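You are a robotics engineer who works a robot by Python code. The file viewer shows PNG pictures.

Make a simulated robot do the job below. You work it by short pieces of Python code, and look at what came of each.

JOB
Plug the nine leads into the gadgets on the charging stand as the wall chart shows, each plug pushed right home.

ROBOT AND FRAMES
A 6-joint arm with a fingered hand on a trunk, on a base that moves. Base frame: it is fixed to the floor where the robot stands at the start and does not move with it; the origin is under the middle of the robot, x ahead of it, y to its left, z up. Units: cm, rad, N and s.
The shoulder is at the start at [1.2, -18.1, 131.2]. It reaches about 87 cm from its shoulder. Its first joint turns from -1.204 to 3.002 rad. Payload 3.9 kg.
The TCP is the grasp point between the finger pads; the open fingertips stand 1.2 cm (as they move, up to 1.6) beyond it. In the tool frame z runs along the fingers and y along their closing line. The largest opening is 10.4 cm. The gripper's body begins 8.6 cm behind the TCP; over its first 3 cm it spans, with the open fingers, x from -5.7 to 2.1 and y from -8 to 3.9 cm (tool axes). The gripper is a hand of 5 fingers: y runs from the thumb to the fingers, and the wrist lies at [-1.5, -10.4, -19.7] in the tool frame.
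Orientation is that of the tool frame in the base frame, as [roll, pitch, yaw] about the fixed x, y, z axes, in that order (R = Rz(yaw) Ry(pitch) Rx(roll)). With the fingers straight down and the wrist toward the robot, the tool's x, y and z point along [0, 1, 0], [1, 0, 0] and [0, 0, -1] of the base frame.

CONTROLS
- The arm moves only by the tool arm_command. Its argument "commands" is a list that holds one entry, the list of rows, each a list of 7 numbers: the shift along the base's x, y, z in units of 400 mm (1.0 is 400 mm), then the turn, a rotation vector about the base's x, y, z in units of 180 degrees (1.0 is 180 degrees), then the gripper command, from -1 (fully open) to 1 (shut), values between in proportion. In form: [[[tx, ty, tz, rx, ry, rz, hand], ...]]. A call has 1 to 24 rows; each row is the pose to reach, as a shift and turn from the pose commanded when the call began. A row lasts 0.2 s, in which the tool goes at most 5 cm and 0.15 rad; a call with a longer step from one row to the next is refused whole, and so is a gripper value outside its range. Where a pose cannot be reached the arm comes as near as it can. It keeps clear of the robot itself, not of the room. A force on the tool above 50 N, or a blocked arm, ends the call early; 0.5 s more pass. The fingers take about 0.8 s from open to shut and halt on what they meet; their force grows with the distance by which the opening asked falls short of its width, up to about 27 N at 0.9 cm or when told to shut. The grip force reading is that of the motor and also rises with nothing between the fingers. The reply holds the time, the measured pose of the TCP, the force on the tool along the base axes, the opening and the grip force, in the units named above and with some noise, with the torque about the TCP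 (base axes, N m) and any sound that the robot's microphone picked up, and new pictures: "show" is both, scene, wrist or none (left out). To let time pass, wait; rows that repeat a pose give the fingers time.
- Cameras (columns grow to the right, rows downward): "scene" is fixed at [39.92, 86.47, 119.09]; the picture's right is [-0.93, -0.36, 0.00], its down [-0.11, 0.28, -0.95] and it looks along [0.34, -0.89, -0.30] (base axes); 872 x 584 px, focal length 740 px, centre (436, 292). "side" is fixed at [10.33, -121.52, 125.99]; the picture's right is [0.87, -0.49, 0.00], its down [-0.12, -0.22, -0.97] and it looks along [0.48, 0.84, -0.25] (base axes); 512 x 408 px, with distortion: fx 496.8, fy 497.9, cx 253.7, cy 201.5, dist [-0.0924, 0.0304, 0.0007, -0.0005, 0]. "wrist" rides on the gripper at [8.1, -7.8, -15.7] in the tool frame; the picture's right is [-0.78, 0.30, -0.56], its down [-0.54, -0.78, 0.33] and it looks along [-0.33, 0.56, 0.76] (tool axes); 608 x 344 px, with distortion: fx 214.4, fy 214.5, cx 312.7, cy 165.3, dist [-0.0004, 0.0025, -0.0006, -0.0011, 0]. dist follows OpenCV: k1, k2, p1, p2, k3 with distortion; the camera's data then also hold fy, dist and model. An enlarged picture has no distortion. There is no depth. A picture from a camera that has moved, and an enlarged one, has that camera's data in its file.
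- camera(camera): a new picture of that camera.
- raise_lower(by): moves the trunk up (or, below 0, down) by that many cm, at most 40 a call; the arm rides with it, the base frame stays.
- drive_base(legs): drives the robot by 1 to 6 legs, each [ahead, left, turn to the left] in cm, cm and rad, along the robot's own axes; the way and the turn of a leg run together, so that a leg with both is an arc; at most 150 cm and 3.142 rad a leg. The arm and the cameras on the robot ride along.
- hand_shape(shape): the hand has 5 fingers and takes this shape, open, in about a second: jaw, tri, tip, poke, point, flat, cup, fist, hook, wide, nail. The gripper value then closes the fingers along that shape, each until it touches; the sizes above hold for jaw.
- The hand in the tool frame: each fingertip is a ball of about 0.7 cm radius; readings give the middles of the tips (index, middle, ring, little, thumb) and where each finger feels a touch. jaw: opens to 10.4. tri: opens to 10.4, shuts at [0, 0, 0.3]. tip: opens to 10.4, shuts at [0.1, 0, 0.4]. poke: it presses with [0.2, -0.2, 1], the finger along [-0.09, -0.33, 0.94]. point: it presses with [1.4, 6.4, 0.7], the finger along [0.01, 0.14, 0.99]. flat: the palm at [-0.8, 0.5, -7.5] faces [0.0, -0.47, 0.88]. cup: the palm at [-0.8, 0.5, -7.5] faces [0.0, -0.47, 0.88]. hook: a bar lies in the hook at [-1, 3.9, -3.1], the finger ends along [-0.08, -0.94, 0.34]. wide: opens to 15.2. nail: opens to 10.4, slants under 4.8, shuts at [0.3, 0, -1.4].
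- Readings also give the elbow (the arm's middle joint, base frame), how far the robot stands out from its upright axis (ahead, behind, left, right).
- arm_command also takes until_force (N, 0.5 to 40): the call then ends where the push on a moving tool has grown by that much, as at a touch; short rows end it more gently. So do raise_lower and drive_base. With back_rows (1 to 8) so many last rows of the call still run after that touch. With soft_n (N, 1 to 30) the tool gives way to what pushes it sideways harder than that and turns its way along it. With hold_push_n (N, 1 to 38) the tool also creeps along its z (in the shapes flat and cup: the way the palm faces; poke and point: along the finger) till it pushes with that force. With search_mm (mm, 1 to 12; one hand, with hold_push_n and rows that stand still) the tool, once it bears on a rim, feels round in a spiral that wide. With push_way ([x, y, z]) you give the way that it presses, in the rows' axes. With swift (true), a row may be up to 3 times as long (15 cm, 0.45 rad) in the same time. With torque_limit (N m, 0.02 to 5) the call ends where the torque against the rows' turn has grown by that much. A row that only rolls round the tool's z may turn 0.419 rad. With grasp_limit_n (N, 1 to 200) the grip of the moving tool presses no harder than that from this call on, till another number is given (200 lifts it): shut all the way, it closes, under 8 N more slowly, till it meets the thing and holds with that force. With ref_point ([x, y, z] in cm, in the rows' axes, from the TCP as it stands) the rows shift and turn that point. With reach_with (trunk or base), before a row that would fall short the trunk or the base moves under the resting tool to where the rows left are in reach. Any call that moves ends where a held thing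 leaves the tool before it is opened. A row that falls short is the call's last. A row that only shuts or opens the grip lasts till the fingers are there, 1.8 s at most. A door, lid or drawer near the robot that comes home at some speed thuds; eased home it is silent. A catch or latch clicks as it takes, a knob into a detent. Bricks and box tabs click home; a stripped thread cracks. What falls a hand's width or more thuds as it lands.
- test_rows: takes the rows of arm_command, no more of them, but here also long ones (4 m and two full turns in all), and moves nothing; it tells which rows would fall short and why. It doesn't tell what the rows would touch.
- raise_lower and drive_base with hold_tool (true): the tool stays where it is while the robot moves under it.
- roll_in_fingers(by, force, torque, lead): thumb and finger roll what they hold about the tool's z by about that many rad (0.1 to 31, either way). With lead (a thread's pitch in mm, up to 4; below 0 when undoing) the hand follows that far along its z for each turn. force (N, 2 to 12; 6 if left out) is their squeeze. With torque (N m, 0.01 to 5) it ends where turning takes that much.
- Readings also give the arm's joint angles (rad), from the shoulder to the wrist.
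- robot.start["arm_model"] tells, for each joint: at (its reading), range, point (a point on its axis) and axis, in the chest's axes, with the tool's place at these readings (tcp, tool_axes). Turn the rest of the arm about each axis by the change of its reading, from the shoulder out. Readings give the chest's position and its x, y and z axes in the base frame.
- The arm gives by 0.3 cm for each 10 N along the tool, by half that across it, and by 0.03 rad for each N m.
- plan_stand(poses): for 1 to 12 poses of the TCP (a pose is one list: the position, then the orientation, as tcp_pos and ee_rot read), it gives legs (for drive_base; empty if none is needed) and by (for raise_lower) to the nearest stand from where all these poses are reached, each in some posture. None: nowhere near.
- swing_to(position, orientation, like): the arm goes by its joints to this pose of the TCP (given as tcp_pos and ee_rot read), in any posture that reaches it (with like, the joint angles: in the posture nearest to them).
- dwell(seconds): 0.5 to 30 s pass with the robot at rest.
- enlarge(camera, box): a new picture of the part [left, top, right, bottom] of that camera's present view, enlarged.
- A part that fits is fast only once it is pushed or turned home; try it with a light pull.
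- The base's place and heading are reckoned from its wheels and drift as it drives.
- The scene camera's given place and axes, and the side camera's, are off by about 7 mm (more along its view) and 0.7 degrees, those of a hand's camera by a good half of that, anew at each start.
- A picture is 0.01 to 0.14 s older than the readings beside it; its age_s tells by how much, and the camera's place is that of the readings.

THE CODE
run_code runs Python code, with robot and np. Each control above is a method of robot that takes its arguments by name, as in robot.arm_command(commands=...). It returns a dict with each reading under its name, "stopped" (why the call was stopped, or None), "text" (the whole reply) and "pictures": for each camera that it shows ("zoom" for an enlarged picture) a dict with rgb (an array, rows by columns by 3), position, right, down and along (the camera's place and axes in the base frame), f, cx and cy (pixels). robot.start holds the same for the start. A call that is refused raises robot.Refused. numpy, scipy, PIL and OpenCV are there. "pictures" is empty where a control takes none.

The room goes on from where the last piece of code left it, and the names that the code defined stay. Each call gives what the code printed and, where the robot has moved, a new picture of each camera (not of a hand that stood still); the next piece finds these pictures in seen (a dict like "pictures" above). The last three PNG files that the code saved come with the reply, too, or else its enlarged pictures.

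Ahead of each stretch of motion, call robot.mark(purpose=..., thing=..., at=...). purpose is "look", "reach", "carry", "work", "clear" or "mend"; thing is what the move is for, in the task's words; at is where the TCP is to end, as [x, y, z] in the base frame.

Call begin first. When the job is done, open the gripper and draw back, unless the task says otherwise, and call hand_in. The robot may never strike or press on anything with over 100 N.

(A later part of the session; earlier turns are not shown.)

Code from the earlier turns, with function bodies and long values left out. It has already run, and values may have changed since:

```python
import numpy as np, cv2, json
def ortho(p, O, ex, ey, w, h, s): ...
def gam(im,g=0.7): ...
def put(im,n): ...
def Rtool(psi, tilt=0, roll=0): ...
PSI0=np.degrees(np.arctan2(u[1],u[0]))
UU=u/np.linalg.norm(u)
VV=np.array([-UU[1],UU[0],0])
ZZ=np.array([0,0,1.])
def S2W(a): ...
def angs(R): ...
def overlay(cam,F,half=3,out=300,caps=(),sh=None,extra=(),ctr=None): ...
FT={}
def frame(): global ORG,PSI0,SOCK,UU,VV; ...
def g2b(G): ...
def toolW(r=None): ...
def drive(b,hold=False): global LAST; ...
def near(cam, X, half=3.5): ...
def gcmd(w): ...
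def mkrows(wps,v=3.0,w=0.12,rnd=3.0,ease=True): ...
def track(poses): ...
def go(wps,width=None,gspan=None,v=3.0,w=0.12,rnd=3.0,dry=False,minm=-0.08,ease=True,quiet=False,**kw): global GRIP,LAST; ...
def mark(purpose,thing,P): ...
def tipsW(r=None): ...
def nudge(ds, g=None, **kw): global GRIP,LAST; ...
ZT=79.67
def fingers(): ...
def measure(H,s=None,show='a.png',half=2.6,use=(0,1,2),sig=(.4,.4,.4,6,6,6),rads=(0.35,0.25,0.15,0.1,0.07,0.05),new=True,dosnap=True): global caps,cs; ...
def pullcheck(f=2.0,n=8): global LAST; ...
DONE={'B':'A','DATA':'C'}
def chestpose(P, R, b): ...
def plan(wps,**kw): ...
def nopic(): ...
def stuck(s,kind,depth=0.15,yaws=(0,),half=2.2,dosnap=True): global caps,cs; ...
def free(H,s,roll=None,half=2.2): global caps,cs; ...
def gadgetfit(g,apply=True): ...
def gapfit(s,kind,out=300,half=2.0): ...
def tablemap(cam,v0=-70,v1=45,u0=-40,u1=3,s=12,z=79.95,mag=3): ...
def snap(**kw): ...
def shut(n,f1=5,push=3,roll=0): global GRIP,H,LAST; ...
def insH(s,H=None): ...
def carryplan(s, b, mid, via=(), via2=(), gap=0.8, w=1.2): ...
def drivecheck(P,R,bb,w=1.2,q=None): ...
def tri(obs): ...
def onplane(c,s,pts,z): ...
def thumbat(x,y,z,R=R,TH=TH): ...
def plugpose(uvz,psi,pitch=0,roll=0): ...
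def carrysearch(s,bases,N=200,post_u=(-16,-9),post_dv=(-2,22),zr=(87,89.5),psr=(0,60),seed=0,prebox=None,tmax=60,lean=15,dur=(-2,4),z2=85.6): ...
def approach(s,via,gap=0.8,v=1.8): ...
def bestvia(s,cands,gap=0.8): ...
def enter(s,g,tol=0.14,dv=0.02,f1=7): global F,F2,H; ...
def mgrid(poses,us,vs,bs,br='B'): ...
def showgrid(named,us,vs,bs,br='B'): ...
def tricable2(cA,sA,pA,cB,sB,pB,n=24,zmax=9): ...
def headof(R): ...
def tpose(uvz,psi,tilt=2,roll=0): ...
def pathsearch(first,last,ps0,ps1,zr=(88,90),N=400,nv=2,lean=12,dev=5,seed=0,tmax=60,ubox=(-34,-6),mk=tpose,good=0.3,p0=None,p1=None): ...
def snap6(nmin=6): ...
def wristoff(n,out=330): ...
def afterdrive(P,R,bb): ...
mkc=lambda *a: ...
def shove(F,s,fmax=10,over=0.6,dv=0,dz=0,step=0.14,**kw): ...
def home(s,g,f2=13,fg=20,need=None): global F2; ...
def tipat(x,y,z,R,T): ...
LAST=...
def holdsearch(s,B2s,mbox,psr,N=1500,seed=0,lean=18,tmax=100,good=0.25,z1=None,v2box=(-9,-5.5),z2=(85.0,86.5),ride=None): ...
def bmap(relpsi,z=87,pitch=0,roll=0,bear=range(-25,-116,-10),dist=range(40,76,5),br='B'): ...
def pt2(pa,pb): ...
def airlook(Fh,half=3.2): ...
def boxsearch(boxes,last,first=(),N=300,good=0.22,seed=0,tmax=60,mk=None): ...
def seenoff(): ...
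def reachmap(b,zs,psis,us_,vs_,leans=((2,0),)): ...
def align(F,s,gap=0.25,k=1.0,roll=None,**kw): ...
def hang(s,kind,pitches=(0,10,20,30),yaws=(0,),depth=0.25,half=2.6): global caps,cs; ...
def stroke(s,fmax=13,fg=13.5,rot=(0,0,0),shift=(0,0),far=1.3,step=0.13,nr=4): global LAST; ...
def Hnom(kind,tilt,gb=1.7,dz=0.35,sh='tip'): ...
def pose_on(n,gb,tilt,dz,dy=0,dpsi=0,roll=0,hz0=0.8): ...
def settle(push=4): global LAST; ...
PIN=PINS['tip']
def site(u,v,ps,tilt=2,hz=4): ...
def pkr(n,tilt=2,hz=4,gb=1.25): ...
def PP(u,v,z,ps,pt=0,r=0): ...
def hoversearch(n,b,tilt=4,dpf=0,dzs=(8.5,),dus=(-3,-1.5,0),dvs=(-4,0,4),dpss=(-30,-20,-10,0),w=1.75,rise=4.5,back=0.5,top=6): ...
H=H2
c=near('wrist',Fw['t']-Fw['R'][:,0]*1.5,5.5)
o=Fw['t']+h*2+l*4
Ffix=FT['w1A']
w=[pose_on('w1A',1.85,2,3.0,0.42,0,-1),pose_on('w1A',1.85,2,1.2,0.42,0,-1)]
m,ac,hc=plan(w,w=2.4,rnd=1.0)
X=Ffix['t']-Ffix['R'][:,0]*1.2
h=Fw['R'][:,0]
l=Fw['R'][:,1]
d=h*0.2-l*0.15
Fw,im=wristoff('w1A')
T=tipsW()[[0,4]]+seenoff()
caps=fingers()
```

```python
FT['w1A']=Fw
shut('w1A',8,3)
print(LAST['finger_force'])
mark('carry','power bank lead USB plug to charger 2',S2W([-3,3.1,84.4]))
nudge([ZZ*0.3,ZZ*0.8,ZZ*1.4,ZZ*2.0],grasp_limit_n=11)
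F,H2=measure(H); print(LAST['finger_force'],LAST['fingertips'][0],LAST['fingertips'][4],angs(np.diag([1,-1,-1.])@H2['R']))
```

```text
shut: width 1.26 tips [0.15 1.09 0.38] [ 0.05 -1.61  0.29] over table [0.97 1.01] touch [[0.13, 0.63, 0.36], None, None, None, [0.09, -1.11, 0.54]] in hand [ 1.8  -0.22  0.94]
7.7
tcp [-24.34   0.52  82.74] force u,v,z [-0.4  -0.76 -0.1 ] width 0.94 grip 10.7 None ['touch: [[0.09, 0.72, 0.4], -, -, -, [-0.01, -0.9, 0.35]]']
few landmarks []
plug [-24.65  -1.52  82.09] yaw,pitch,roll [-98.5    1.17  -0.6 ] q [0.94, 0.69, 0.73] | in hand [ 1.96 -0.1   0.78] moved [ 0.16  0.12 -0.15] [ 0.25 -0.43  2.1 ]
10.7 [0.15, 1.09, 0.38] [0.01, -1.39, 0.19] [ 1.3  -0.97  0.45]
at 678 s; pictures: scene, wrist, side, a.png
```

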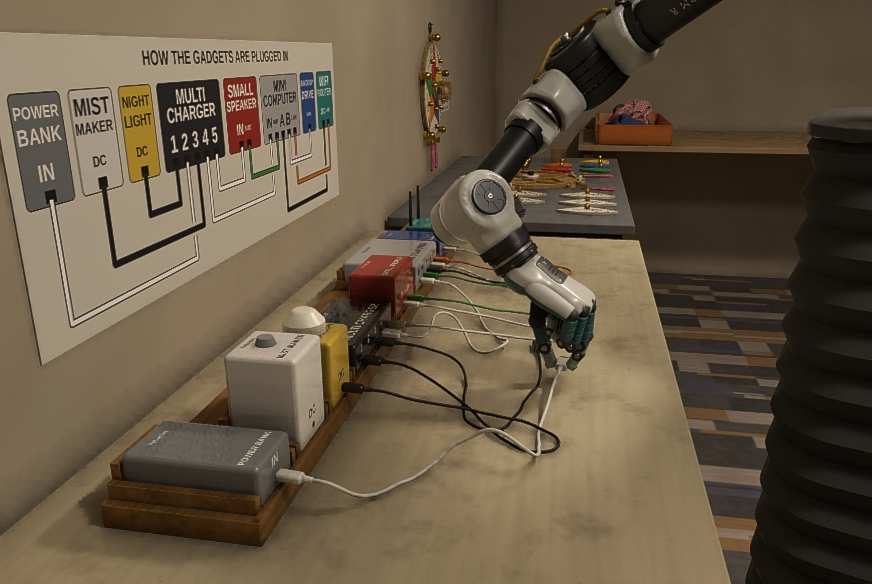

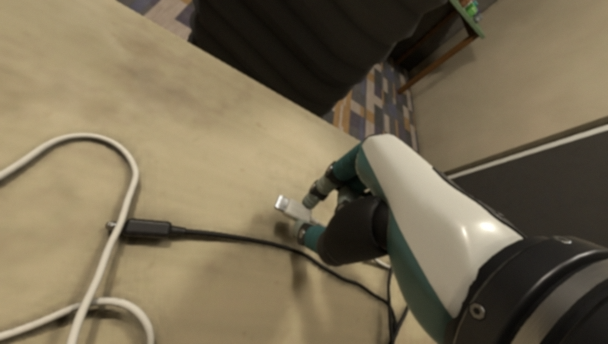

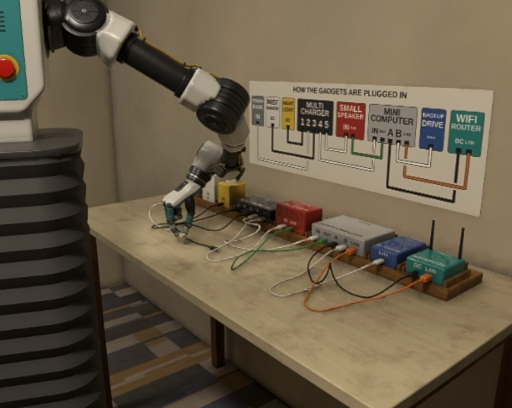

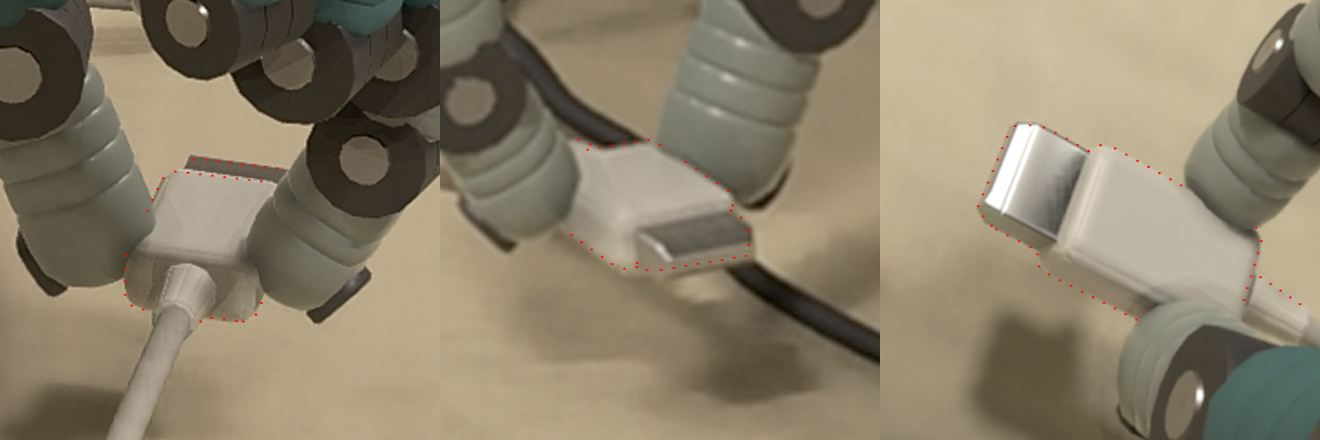

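```python
H=H2
Gs=showgrid({'c2':insH('c2'),'c4':insH('c4',Hnom('A',2,3.3))},[-65,-67],[3,5,7,9],[69,72,75])
w1,w2,bb=carryplan('c2',(-65.5,6,71),((-13,4.2,85.6),-42),via=[((-21.5,-2.2,84.8),-82)],via2=[((-6.5,3.3,85.0),-8)],w=1.0)
drivecheck(*w1[-1],bb,1.0)
nopic()
```

```text
v           3     5     7     9
-65  69 c2     0.14  0.19  0.25  0.32
-65  69 c4     0.36  0.43  0.33     .
-65  72 c2     0.21  0.28  0.35  0.41
-65  72 c4     0.43  0.18     .     .
-65  75 c2     0.30  0.37  0.43  0.27
-65  75 c4        .     .     .     .
-67  69 c2     0.16  0.20  0.25  0.31
-67  69 c4     0.36  0.42  0.45  0.27
-67  72 c2     0.22  0.27  0.34  0.41
-67  72 c4     0.44  0.36  0.06     .
-67  75 c2     0.30  0.37  0.43  0.41
-67  75 c4     0.23     .     .     .
before the drive the plug is at [-14.77  -4.18  85.6 ]
   rows 10 margin 0.18 at 9 arm clear 11.2 hand clear (4.89, -1, [0.1, 2.6, -2.1]) at 0 end q [-0.28  1.06  1.3  -1.91  1.82  0.16]
whole margin 0.15 at 10 of 19 end 0.28 [-0.1   1.04  1.07 -2.46  1.72 -0.71]
   drive clear (8.02, -1, [-16.2, -2.8, 86.3]) | mid [-15.4, 1.3, 86.3] end [-14.5, 5.5, 86.3]
at 678 s; pictures: z.png
```

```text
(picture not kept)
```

```python
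bq=(-66.6,5,72); bb=g2b(bq)[0]; best=[]
for u in(-17,-14,-11):
  for ps in(-65,-55,-45,-30):
    for pt in(0,-5):
      mid=((u,4.6,85.6),ps,pt,0); w1=[plugpose((-22,-2.3,84.6),-98+(ps+98)*0.3),chestpose(*plugpose(*mid),bb)]
      w2=[plugpose((-6.5,3.3,85.0),-8)]+insH('c2')[:2]
      ms,qs=track(mkrows(w1+[chestpose(*x,bb) for x in w2],2.5,0.15,2.5,False)); best.append((round(ms.min(),2),u,ps,pt,int(ms.argmin()),len(ms)))
print(sorted(best)[::-1][:10]); nopic()
```

```text
[(np.float64(0.17), -17, -30, -5, 9, 15), (np.float64(0.17), -17, -45, -5, 8, 14), (np.float64(0.17), -17, -55, -5, 7, 13), (np.float64(0.17), -17, -65, -5, 8, 14), (np.float64(0.16), -14, -30, -5, 8, 14), (np.float64(0.16), -14, -45, -5, 7, 13), (np.float64(0.16), -14, -55, -5, 7, 13), (np.float64(0.16), -14, -65, -5, 8, 14), (np.float64(0.15), -11, -45, -5, 7, 13), (np.float64(0.15), -11, -55, -5, 7, 14)]
at 678 s; pictures: z.png
```

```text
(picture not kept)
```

```python
w1,w2,bb=carryplan('c2',bq,((-14.5,4.6,85.6),-48,-3,0),via=[((-22,-2.3,84.6),-84)],via2=[((-6.5,3.3,85.0),-8)],w=1.0)
go(w1,v=1.6,w=0.1,quiet=True); assert not LAST['stopped']
print(LAST['finger_force'],LAST['ft_force'])
drive(bb); snap()
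F,H2=measure(H,dosnap=False)
put(tablemap('scene',-25,42,-34,3,16),'b.png')
```

```text
before the drive the plug is at [-15.17  -3.68  85.6 ]
   rows 9 margin 0.22 at 8 arm clear 11.2 hand clear (4.91, -1, [0.1, 2.6, -2.1]) at 0 end q [-0.28  1.07  1.25 -1.79  1.78  0.2 ]
whole margin 0.16 at 10 of 19 end 0.29 [-0.06  1.03  1.01 -2.48  1.71 -0.74]
   off target [-0.06  0.11  0.06] [-0.03  0.1  -0.17]
11.3 [0.0, -0.5, -1.1]
{'clock': 681.7, 'stopped': None, 'tcp_pos': [64.08, 6.53, 86.85], 'ft_force': [-0.1, -0.8, -1.0], 'moment': [-0.01, 0.0, 0.02], 'gripper_width': 0.94, 'finger_force': 11.2, 'joint angles': [-0.302, 1.08, 0.0, 1.271, -1.773, 1.768, 0.225]} tips [0.15, 1.09, 0.38] [0.07, -1.51, 0.29]
    ['touch: [[0.2, 0.64, 0.36], -, -, -, [0.13, -0.93, 0.31]]']
base [-66.7    4.79] 71.7
few landmarks ['s_c2']
plug [-14.5   4.5  85.7] yaw,pitch,roll [-49.83  -1.94   3.49] q [0.98, 0.74, 0.85] | in hand [ 1.96 -0.02  0.82] moved [0.   0.08 0.04] [ 3.58 -1.08 -1.51]
at 682 s; pictures: scene, wrist, side, a.png, b.png
```

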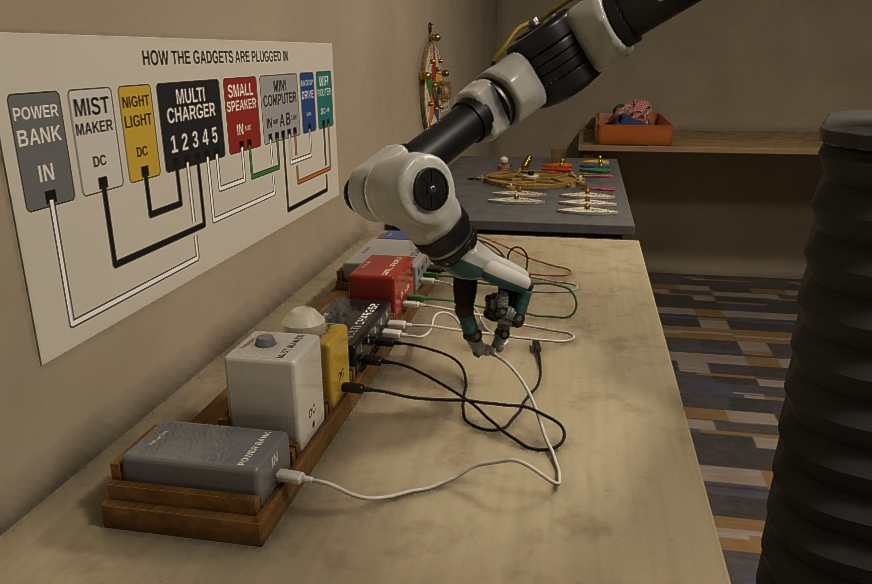

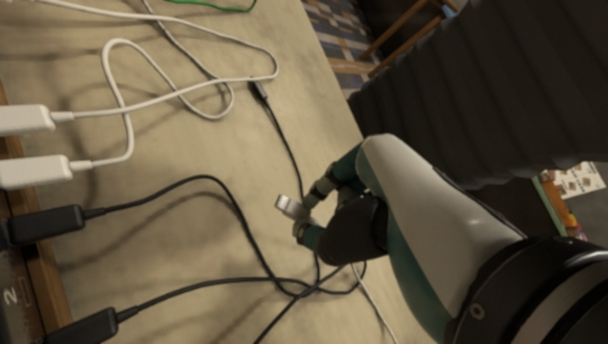

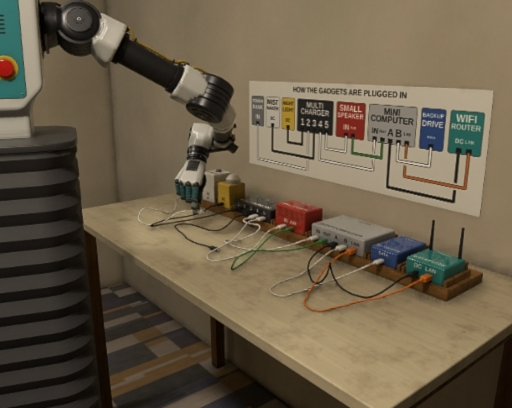

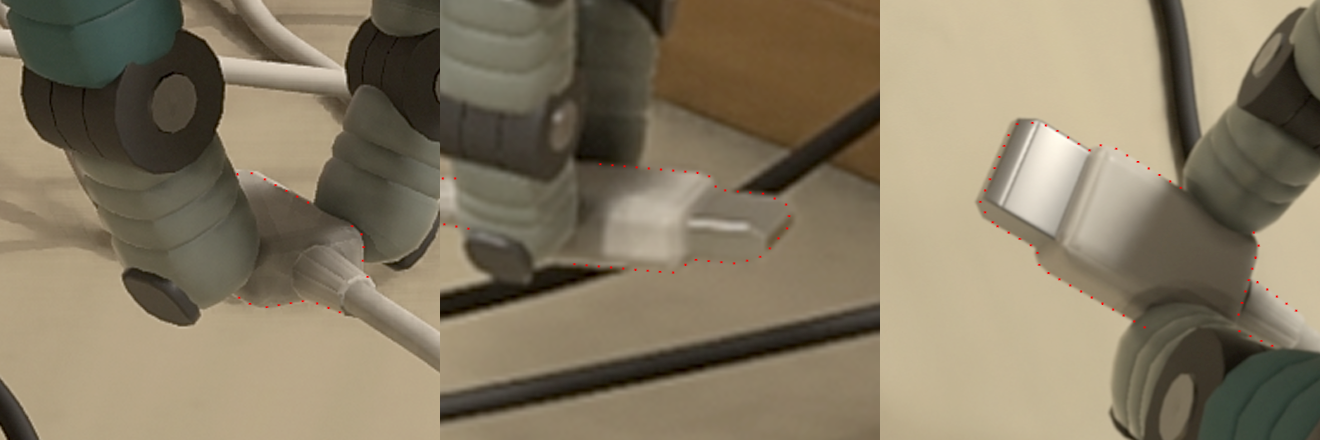

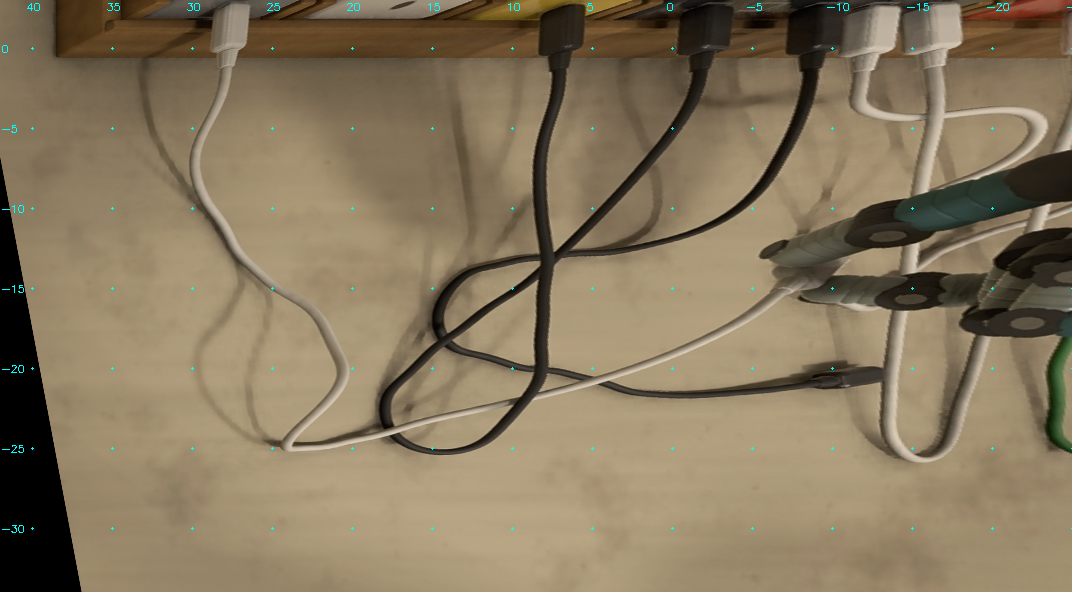

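```python
H=H2; gadgetfit('chg')
approach('c2',[((-7.0,3.5,85.4),-10),((-3.8,3.15,84.4),0)],gap=1.1,v=1.5)
F,H2=free(H,'c2')
```

```text
chg shift [-0.08  0.05] deg 0.19 seen [7, 10] res 1.6
   rows 11 margin 0.08 at 5 arm clear 7.3 hand clear (0.95, 29, [0.0, -1.4, 0.3]) at 10 end q [-0.07  1.    1.09 -2.53  1.8  -0.72]
   off target [-0.11 -0.42  0.02] [0.27 0.38 0.11]
landmarks 8 err mrad [0.14 0.36] base [-66.73   4.68] 71.6 n [ 0.02 -0.01 -0.02] [-0.    0.01 -0.01]
TIP u,v,z [-1.25 -0.24 -0.14] yaw,pitch,roll [-0.87 -1.32 -0.34] q [0.88, 0.73, 0.92] | in hand [ 2.   -0.01  0.8 ] [-1.17 -0.95  3.44]
at 684 s; pictures: scene, wrist, side, a.png
```

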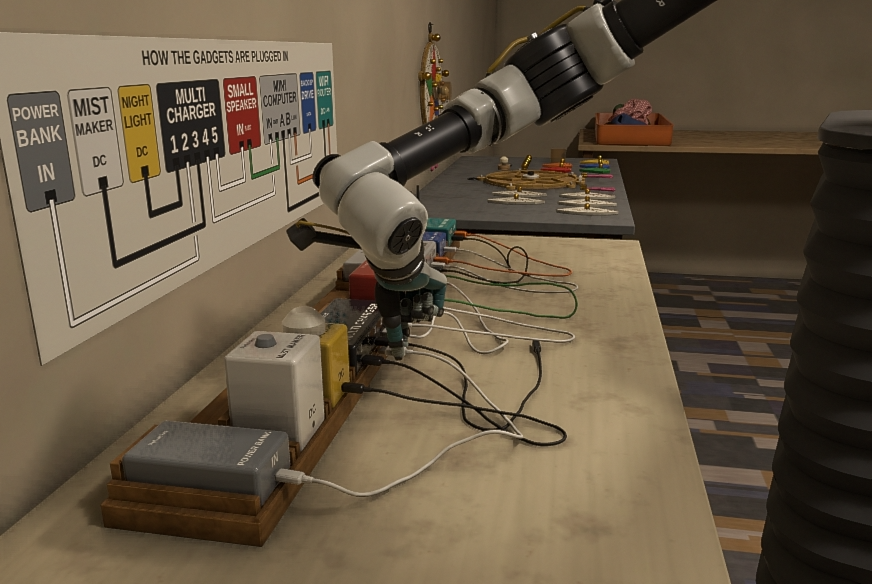

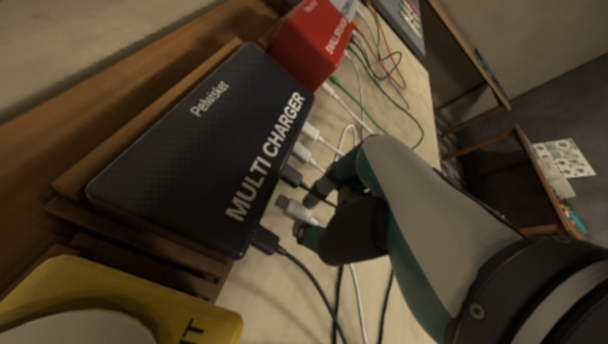

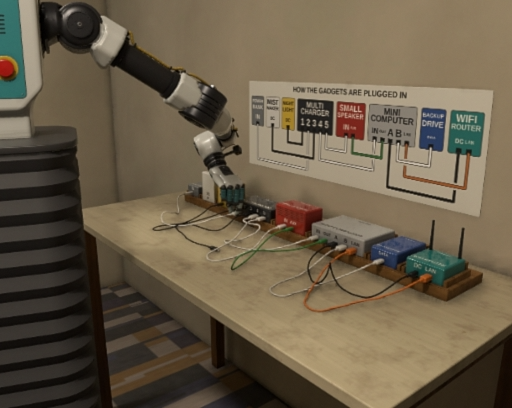

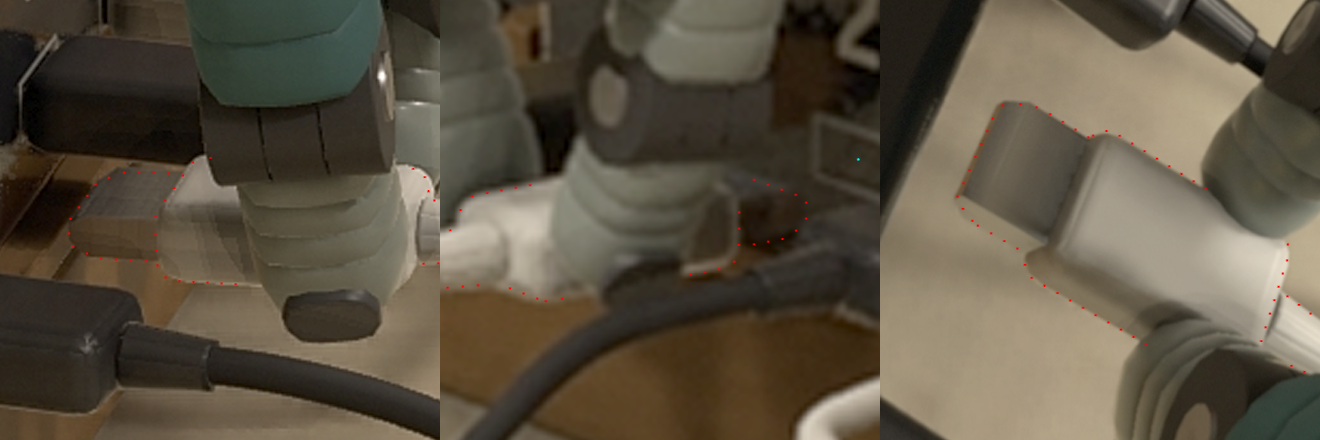

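```python
H=H2
mark('work','USB plug into charger 2',insH('c2')[1][0]-UU*0.4)
align(F,'c2',0.3,1.0)
F,H2=free(H,'c2'); print(LAST['ft_force'],LAST.get('touch'))
```

```text
off target [-0.1  -0.01 -0.04] [ 0.01 -0.16  0.05]
landmarks 10 err mrad [0.17 0.43] base [-66.71   4.68] 71.6 n [-0.05 -0.01  0.03] [-0.    0.04 -0.01]
TIP u,v,z [-0.32  0.02  0.01] yaw,pitch,roll [0.4  0.43 0.06] q [0.94, 0.88, 0.95] | in hand [ 2.02 -0.02  0.78] [-0.95 -0.66  3.35]
[-0.4, -0.1, -0.2] [[0.18, 0.66, 0.37], None, None, None, [0.13, -0.94, 0.39]]
at 685 s; pictures: scene, wrist, side, a.png
```

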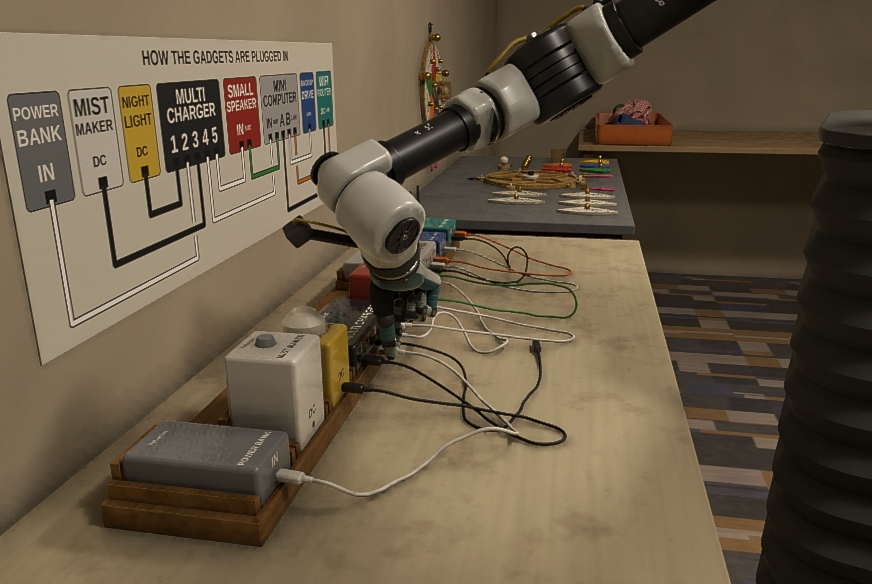

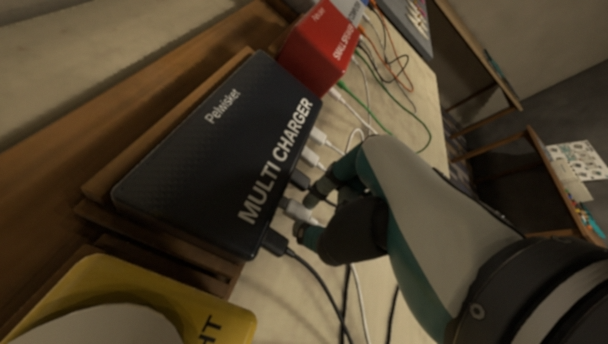

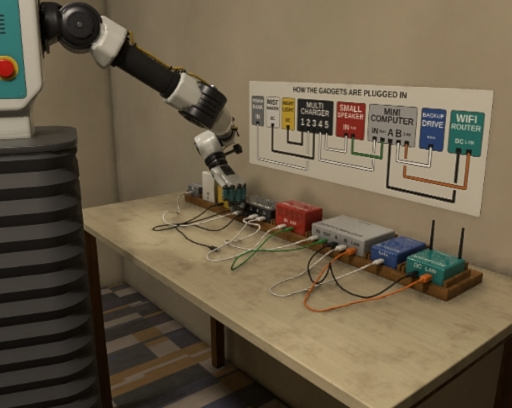

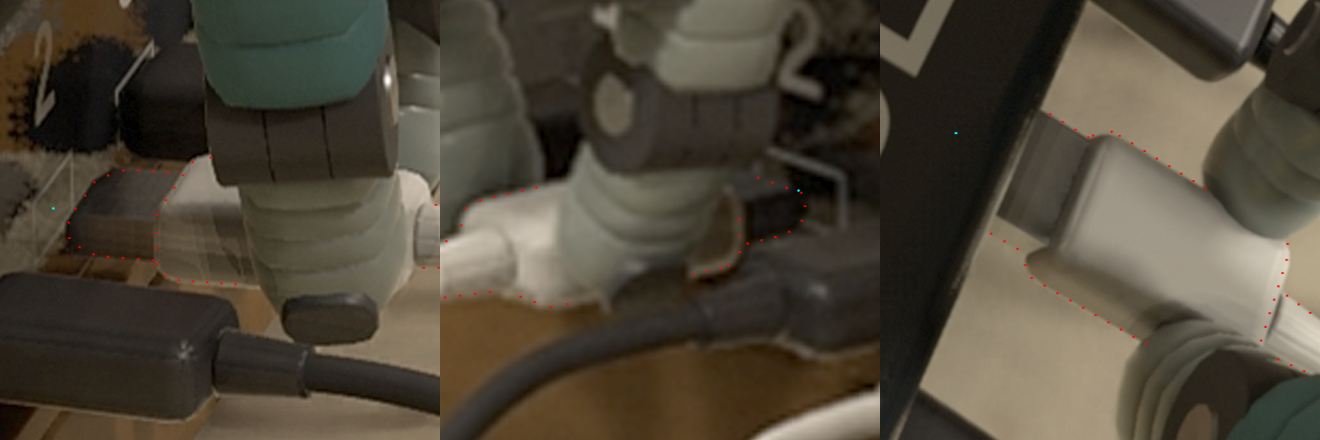

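```python
H=H2
sn=shove(F,'c2',fmax=6.5,over=0.3); print('snap',sn)
snap(); gadgetfit('chg')
F2=stuck('c2','A',depth=0.5,dosnap=False)
```

```text
tcp [-2.4   3.11 84.47] force u,v,z [-3.22 -0.69 -0.3 ] width 0.94 grip 10.9 stopped in row 11: the force on the tool changed by as much as was asked; the commanded pose now lies on the row's line, as far along as the tool got ['touch: [[0.11, 0.71, 0.41], -, -, -, [0.09, -0.96, 0.28]]']
tool from home u,v,z [-0.29  0.21  0.04]
snap False
landmarks 11 err mrad [ 0.32 10.34] base [-66.71   4.63] 71.6 n [ 0.04 -0.01 -0.03] [ 0.02  0.03 -0.12]
chg shift [0.1  0.05] deg 0.03 seen [3, 6] res 1.8
shoulder [-0.55  0.04  0.04] yaw,pitch,roll [-0.14 -2.1   0.58] [0.92, 0.79, 0.66] tip [0.37 0.03 0.01] in hand [1.97 0.   0.86] tips [0.15, 1.09, 0.38] [0.07, -1.51, 0.29]
at 688 s; pictures: scene, wrist, side, a.png
```

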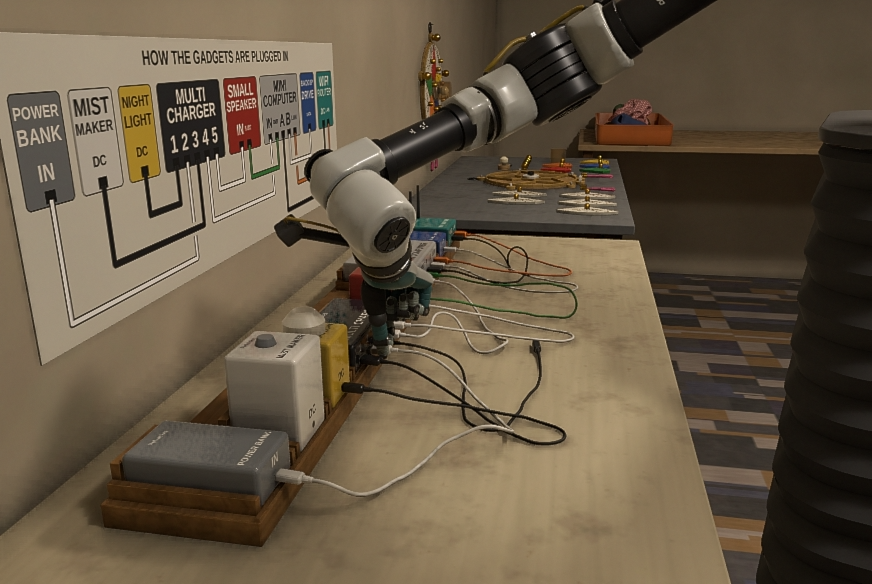

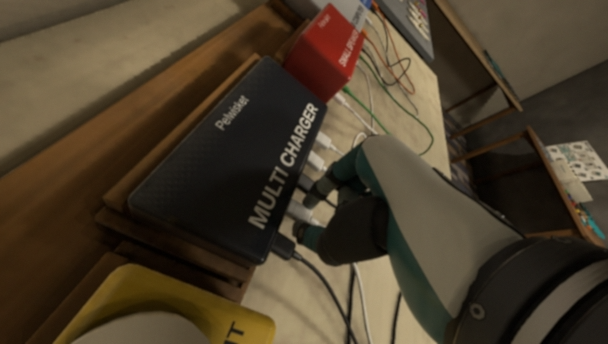

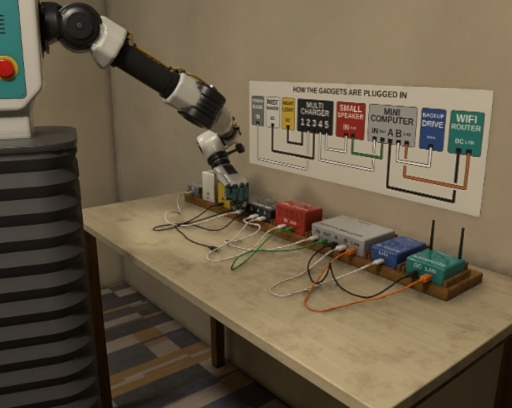

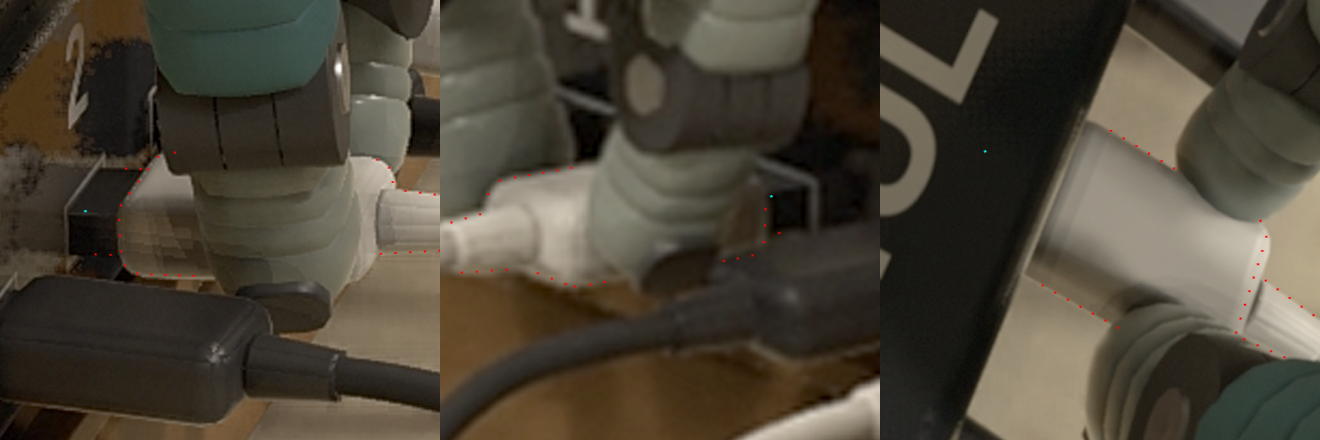

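```python
sn=stroke('c2',13,fg=17,rot=(-1.5,2.5,0),far=1.25); print('snap',sn)
snap(); gadgetfit('chg')
F2=stuck('c2','A',depth=0.85,dosnap=False)
```

```text
tcp [-1.56  3.1  84.36] force u,v,z [-11.61  -0.92   1.3 ] moment [0.0, 0.05, -0.04] width 0.92 grip 16.5 None ['touch: [[0.1, 0.68, 0.36], -, -, -, [-0.07, -0.92, 0.31]]', 'heard: snap'] [0.15, 1.09, 0.38] [-0.06, -1.4, 0.24]
snap True
landmarks 11 err mrad [0.15 0.23] base [-66.81   4.6 ] 71.7 n [-0.    0.1  -0.05] [-0.04  0.01 -0.04]
chg shift [0.1  0.04] deg -0.01 seen [2, 6] res 1.1
shoulder [-0.05  0.01 -0.04] yaw,pitch,roll [ 0.19 -0.74  0.6 ] [0.92, 0.84, 0.94] tip [ 0.87  0.02 -0.05] in hand [ 1.67 -0.06  0.86] tips [0.15, 1.09, 0.38] [-0.06, -1.4, 0.24]
at 690 s; pictures: scene, wrist, side, a.png
```

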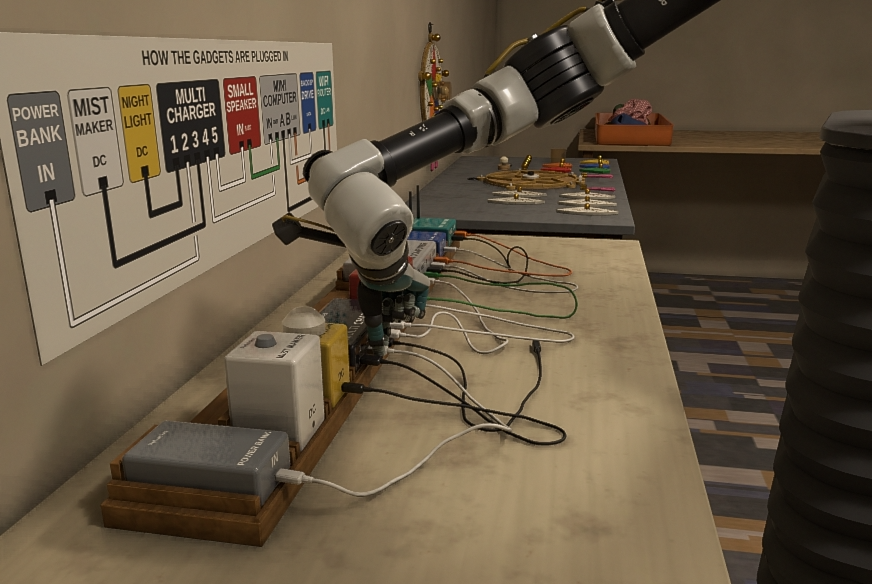

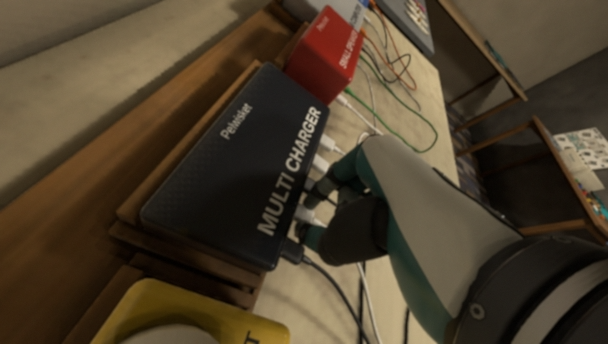

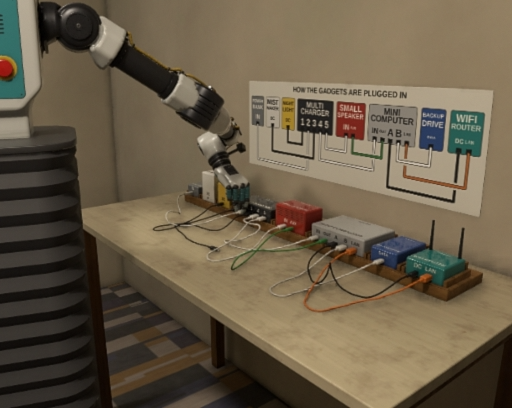

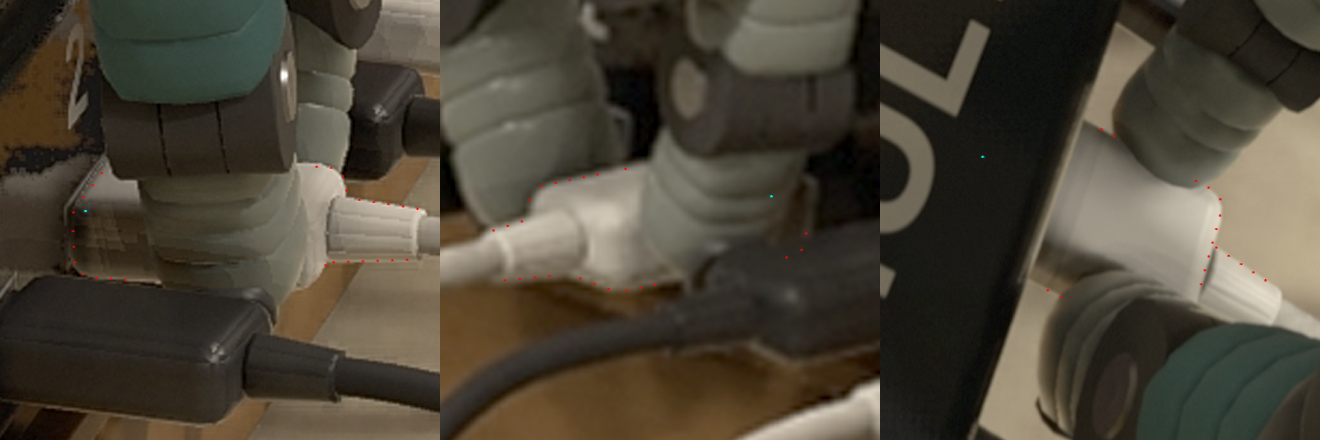

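```python
pullcheck(2.0,8)
snap(verbose=False); gadgetfit('chg'); F2=stuck('c2','A',depth=0.9,dosnap=False); print(LAST['ft_force'],LAST.get('touch'))
```

```text
pull: came back 0.57 force u 3.6 None ['mean force: [-0.59, 0.12, 0.1]']
landmarks 11 err mrad [1.64 4.7 ] base [-66.78   4.68] 71.6 n [-0.05 -0.11  0.01] [-0.12  0.04  0.29]
chg shift [-0.1   0.09] deg 0.02 seen [2, 6] res 2.0
shoulder [-0.04 -0.01 -0.05] yaw,pitch,roll [-2.3  -0.17  0.89] [0.85, 0.8, 0.57] tip [ 0.88 -0.05 -0.05] in hand [ 1.86 -0.05  0.84] tips [0.13, 1.05, 0.37] [0.23, -1.43, 0.28]
[3.5, 1.4, -0.5] [[0.1, 0.6, 0.42], None, None, None, [0.2, -0.99, 0.22]]
at 692 s; pictures: scene, wrist, side, a.png
```

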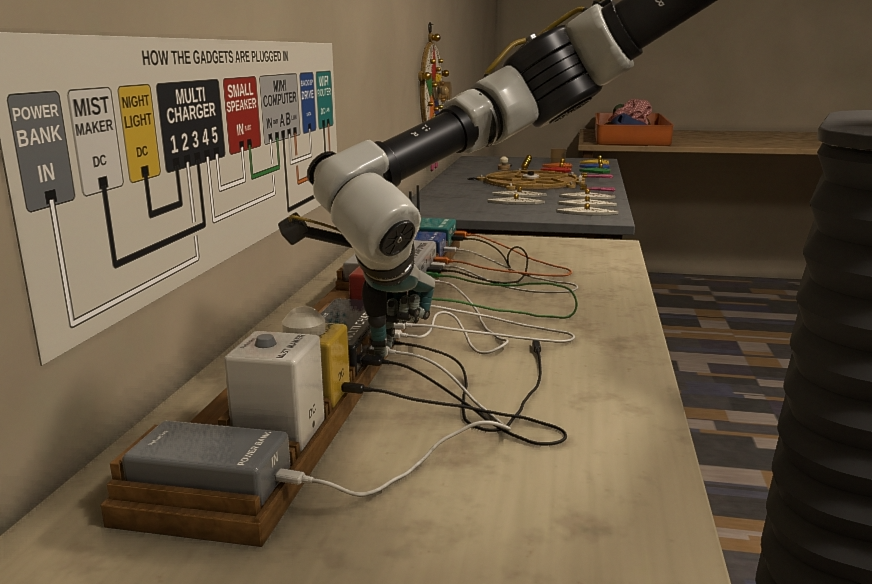

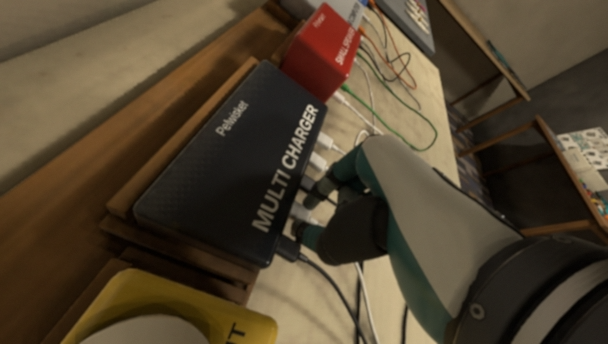

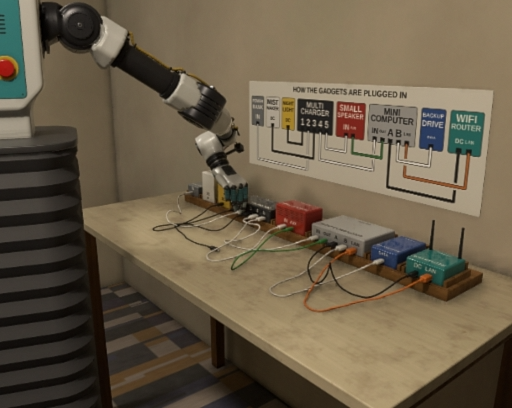

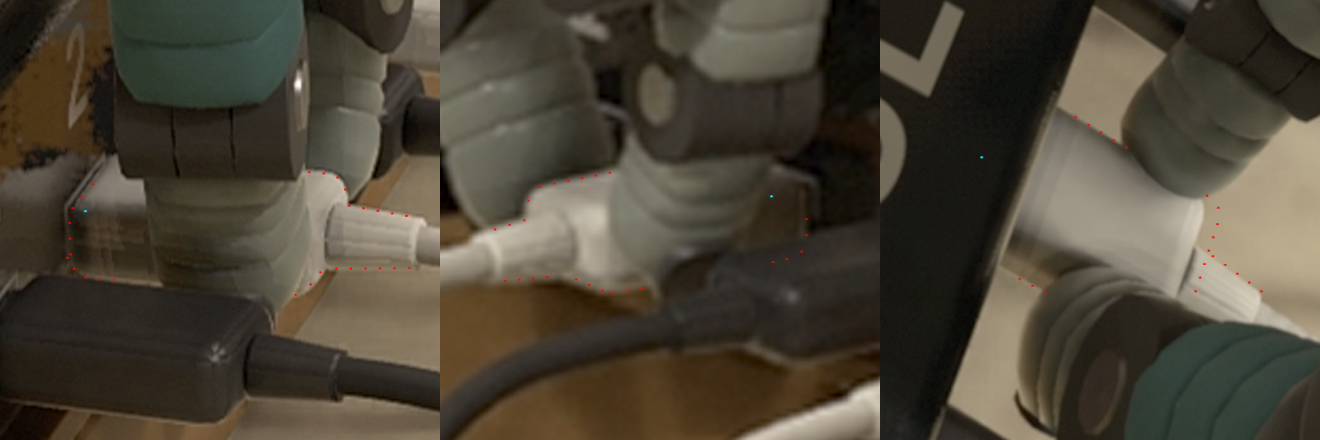

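```python
mark('clear','power bank lead in charger 2',toolW()[0]+ZZ*3-UU*1)
R=toolW()[1]; d=R[:,1]*(-0.14)+UU*0.08
nudge([d*0.5,d,d,d],g=gcmd(1.5)); print(LAST['fingertips'][0],LAST['fingertips'][4]); DONE['c2']='A'
snap(verbose=False); F2=stuck('c2','A',depth=0.9,dosnap=False)
```

```text
tcp [-2.19  3.09 84.52] force u,v,z [-0.68 -1.37 -0.23] width 1.77 grip 0.7 None ['touch: [[0.14, 0.72, 0.46], -, -, -, [0.35, -2.42, 0.34]]']
[0.0, 1.31, 0.42] [0.23, -1.73, 0.43]
landmarks 11 err mrad [0.24 0.49] base [-66.72   4.72] 71.6 n [0.06 0.02 0.02] [-0.1   0.06 -0.11]
shoulder [-0.04  0.02 -0.04] yaw,pitch,roll [-1.98 -0.47  1.29] [0.87, 0.79, 0.81] tip [ 0.88 -0.01 -0.05] in hand [2.01 0.01 0.9 ] tips [0.0, 1.31, 0.42] [0.23, -1.73, 0.43]
at 694 s; pictures: scene, wrist, side, a.png
```

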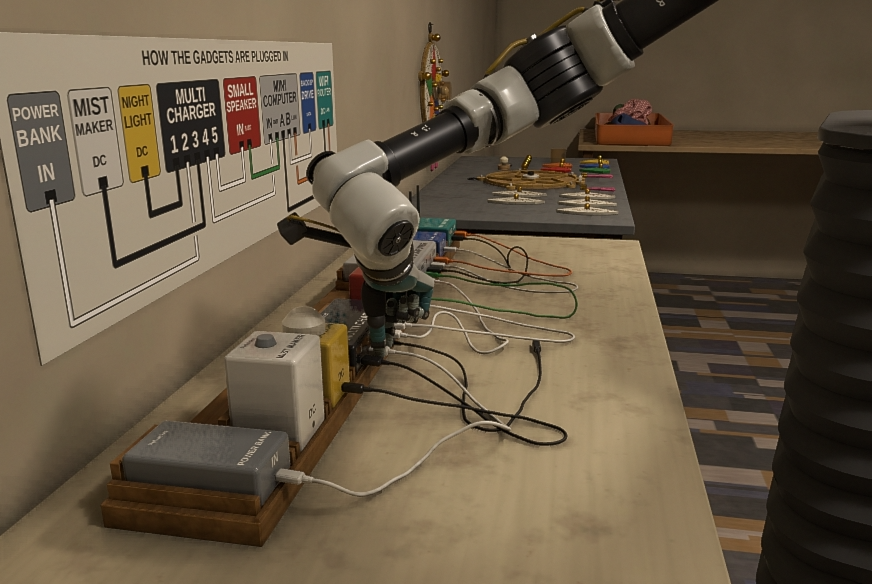

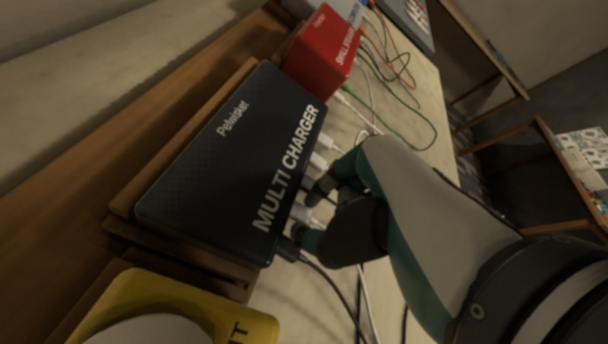

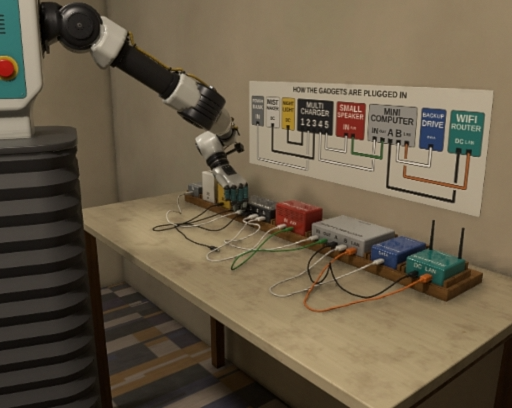

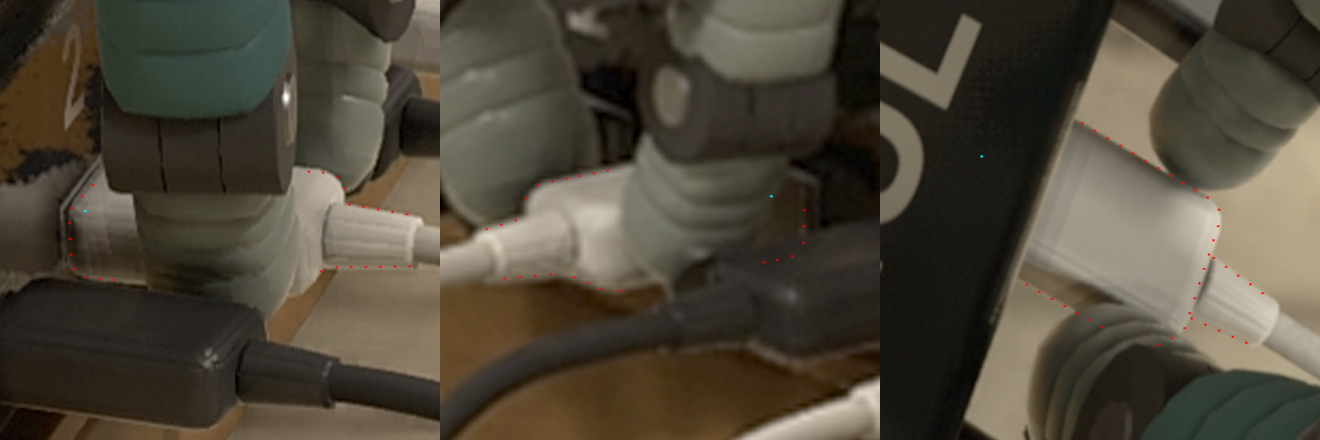

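```python
P0_,R0_=toolW(); so=seenoff()
def behind(s,du,dz,dv=0,tilt=2):
    R=Rtool(PSI0,tilt,0); return SOCK[s]-UU*du+VV*dv+ZZ*dz-R@PIN-so,R
wps=[(P0_+ZZ*0.8-VV*0.2,R0_),(P0_+ZZ*2.2-VV*0.4-UU*0.5,R0_),behind('c4',3.5,2.6,1.0),behind('c4',3.5,1.8)]
m,ac,hc=plan(wps,w=1.5,rnd=1.0); assert m>0.1
mark('mend','plug in charger 4, a little proud',behind('c4',3.1,0.1)[0])
go(wps,v=1.2,w=0.1,rnd=1.0,quiet=True); assert not LAST['stopped']
snap(); gadgetfit('chg'); F2=stuck('c4','A',depth=0.78,dosnap=False,half=3)
T=tipsW()[[0,4]]+seenoff(); print((T-F2['t'])@F2['R'])
put(np.hstack(gapfit('c1','A')+gapfit('c2','A')),'b.png')
```

```text
rows 7 margin 0.22 at 1 arm clear 7.5 hand clear (0.07, 30, [0.0, -1.6, 0.3]) at 0 end q [-0.49  1.25  1.21 -2.12  1.51 -0.57]
   off target [-0.05  0.16 -0.18] [-0.12 -0.13 -0.12]
landmarks 12 err mrad [0.27 0.73] base [-66.73   4.69] 71.6 n [ 0.09 -0.   -0.04] [ 0.03  0.03 -0.18]
chg shift [-0.08  0.11] deg -0.09 seen [6, 5] res 0.8
shoulder [-0.15 -0.01 -0.01] yaw,pitch,roll [-1.42  2.92  3.06] [0.92, 0.61, 0.91] tip [ 0.77 -0.03  0.03] in hand [3.36 0.03 2.23] tips [-0.04, 1.41, 0.39] [-0.02, -1.53, 0.3]
[[-3.33 -1.35  1.97]
 [-3.38  1.59  1.9 ]]
c1 shoulder [-0.1   0.04  0.01] [-4.82  1.3  -0.63] [0.93, 0.81]
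c2 shoulder [-0.04  0.04 -0.01] [-2.35  0.82 -3.93] [0.96, 0.44]
at 696 s; pictures: scene, wrist, side, a.png, b.png
```

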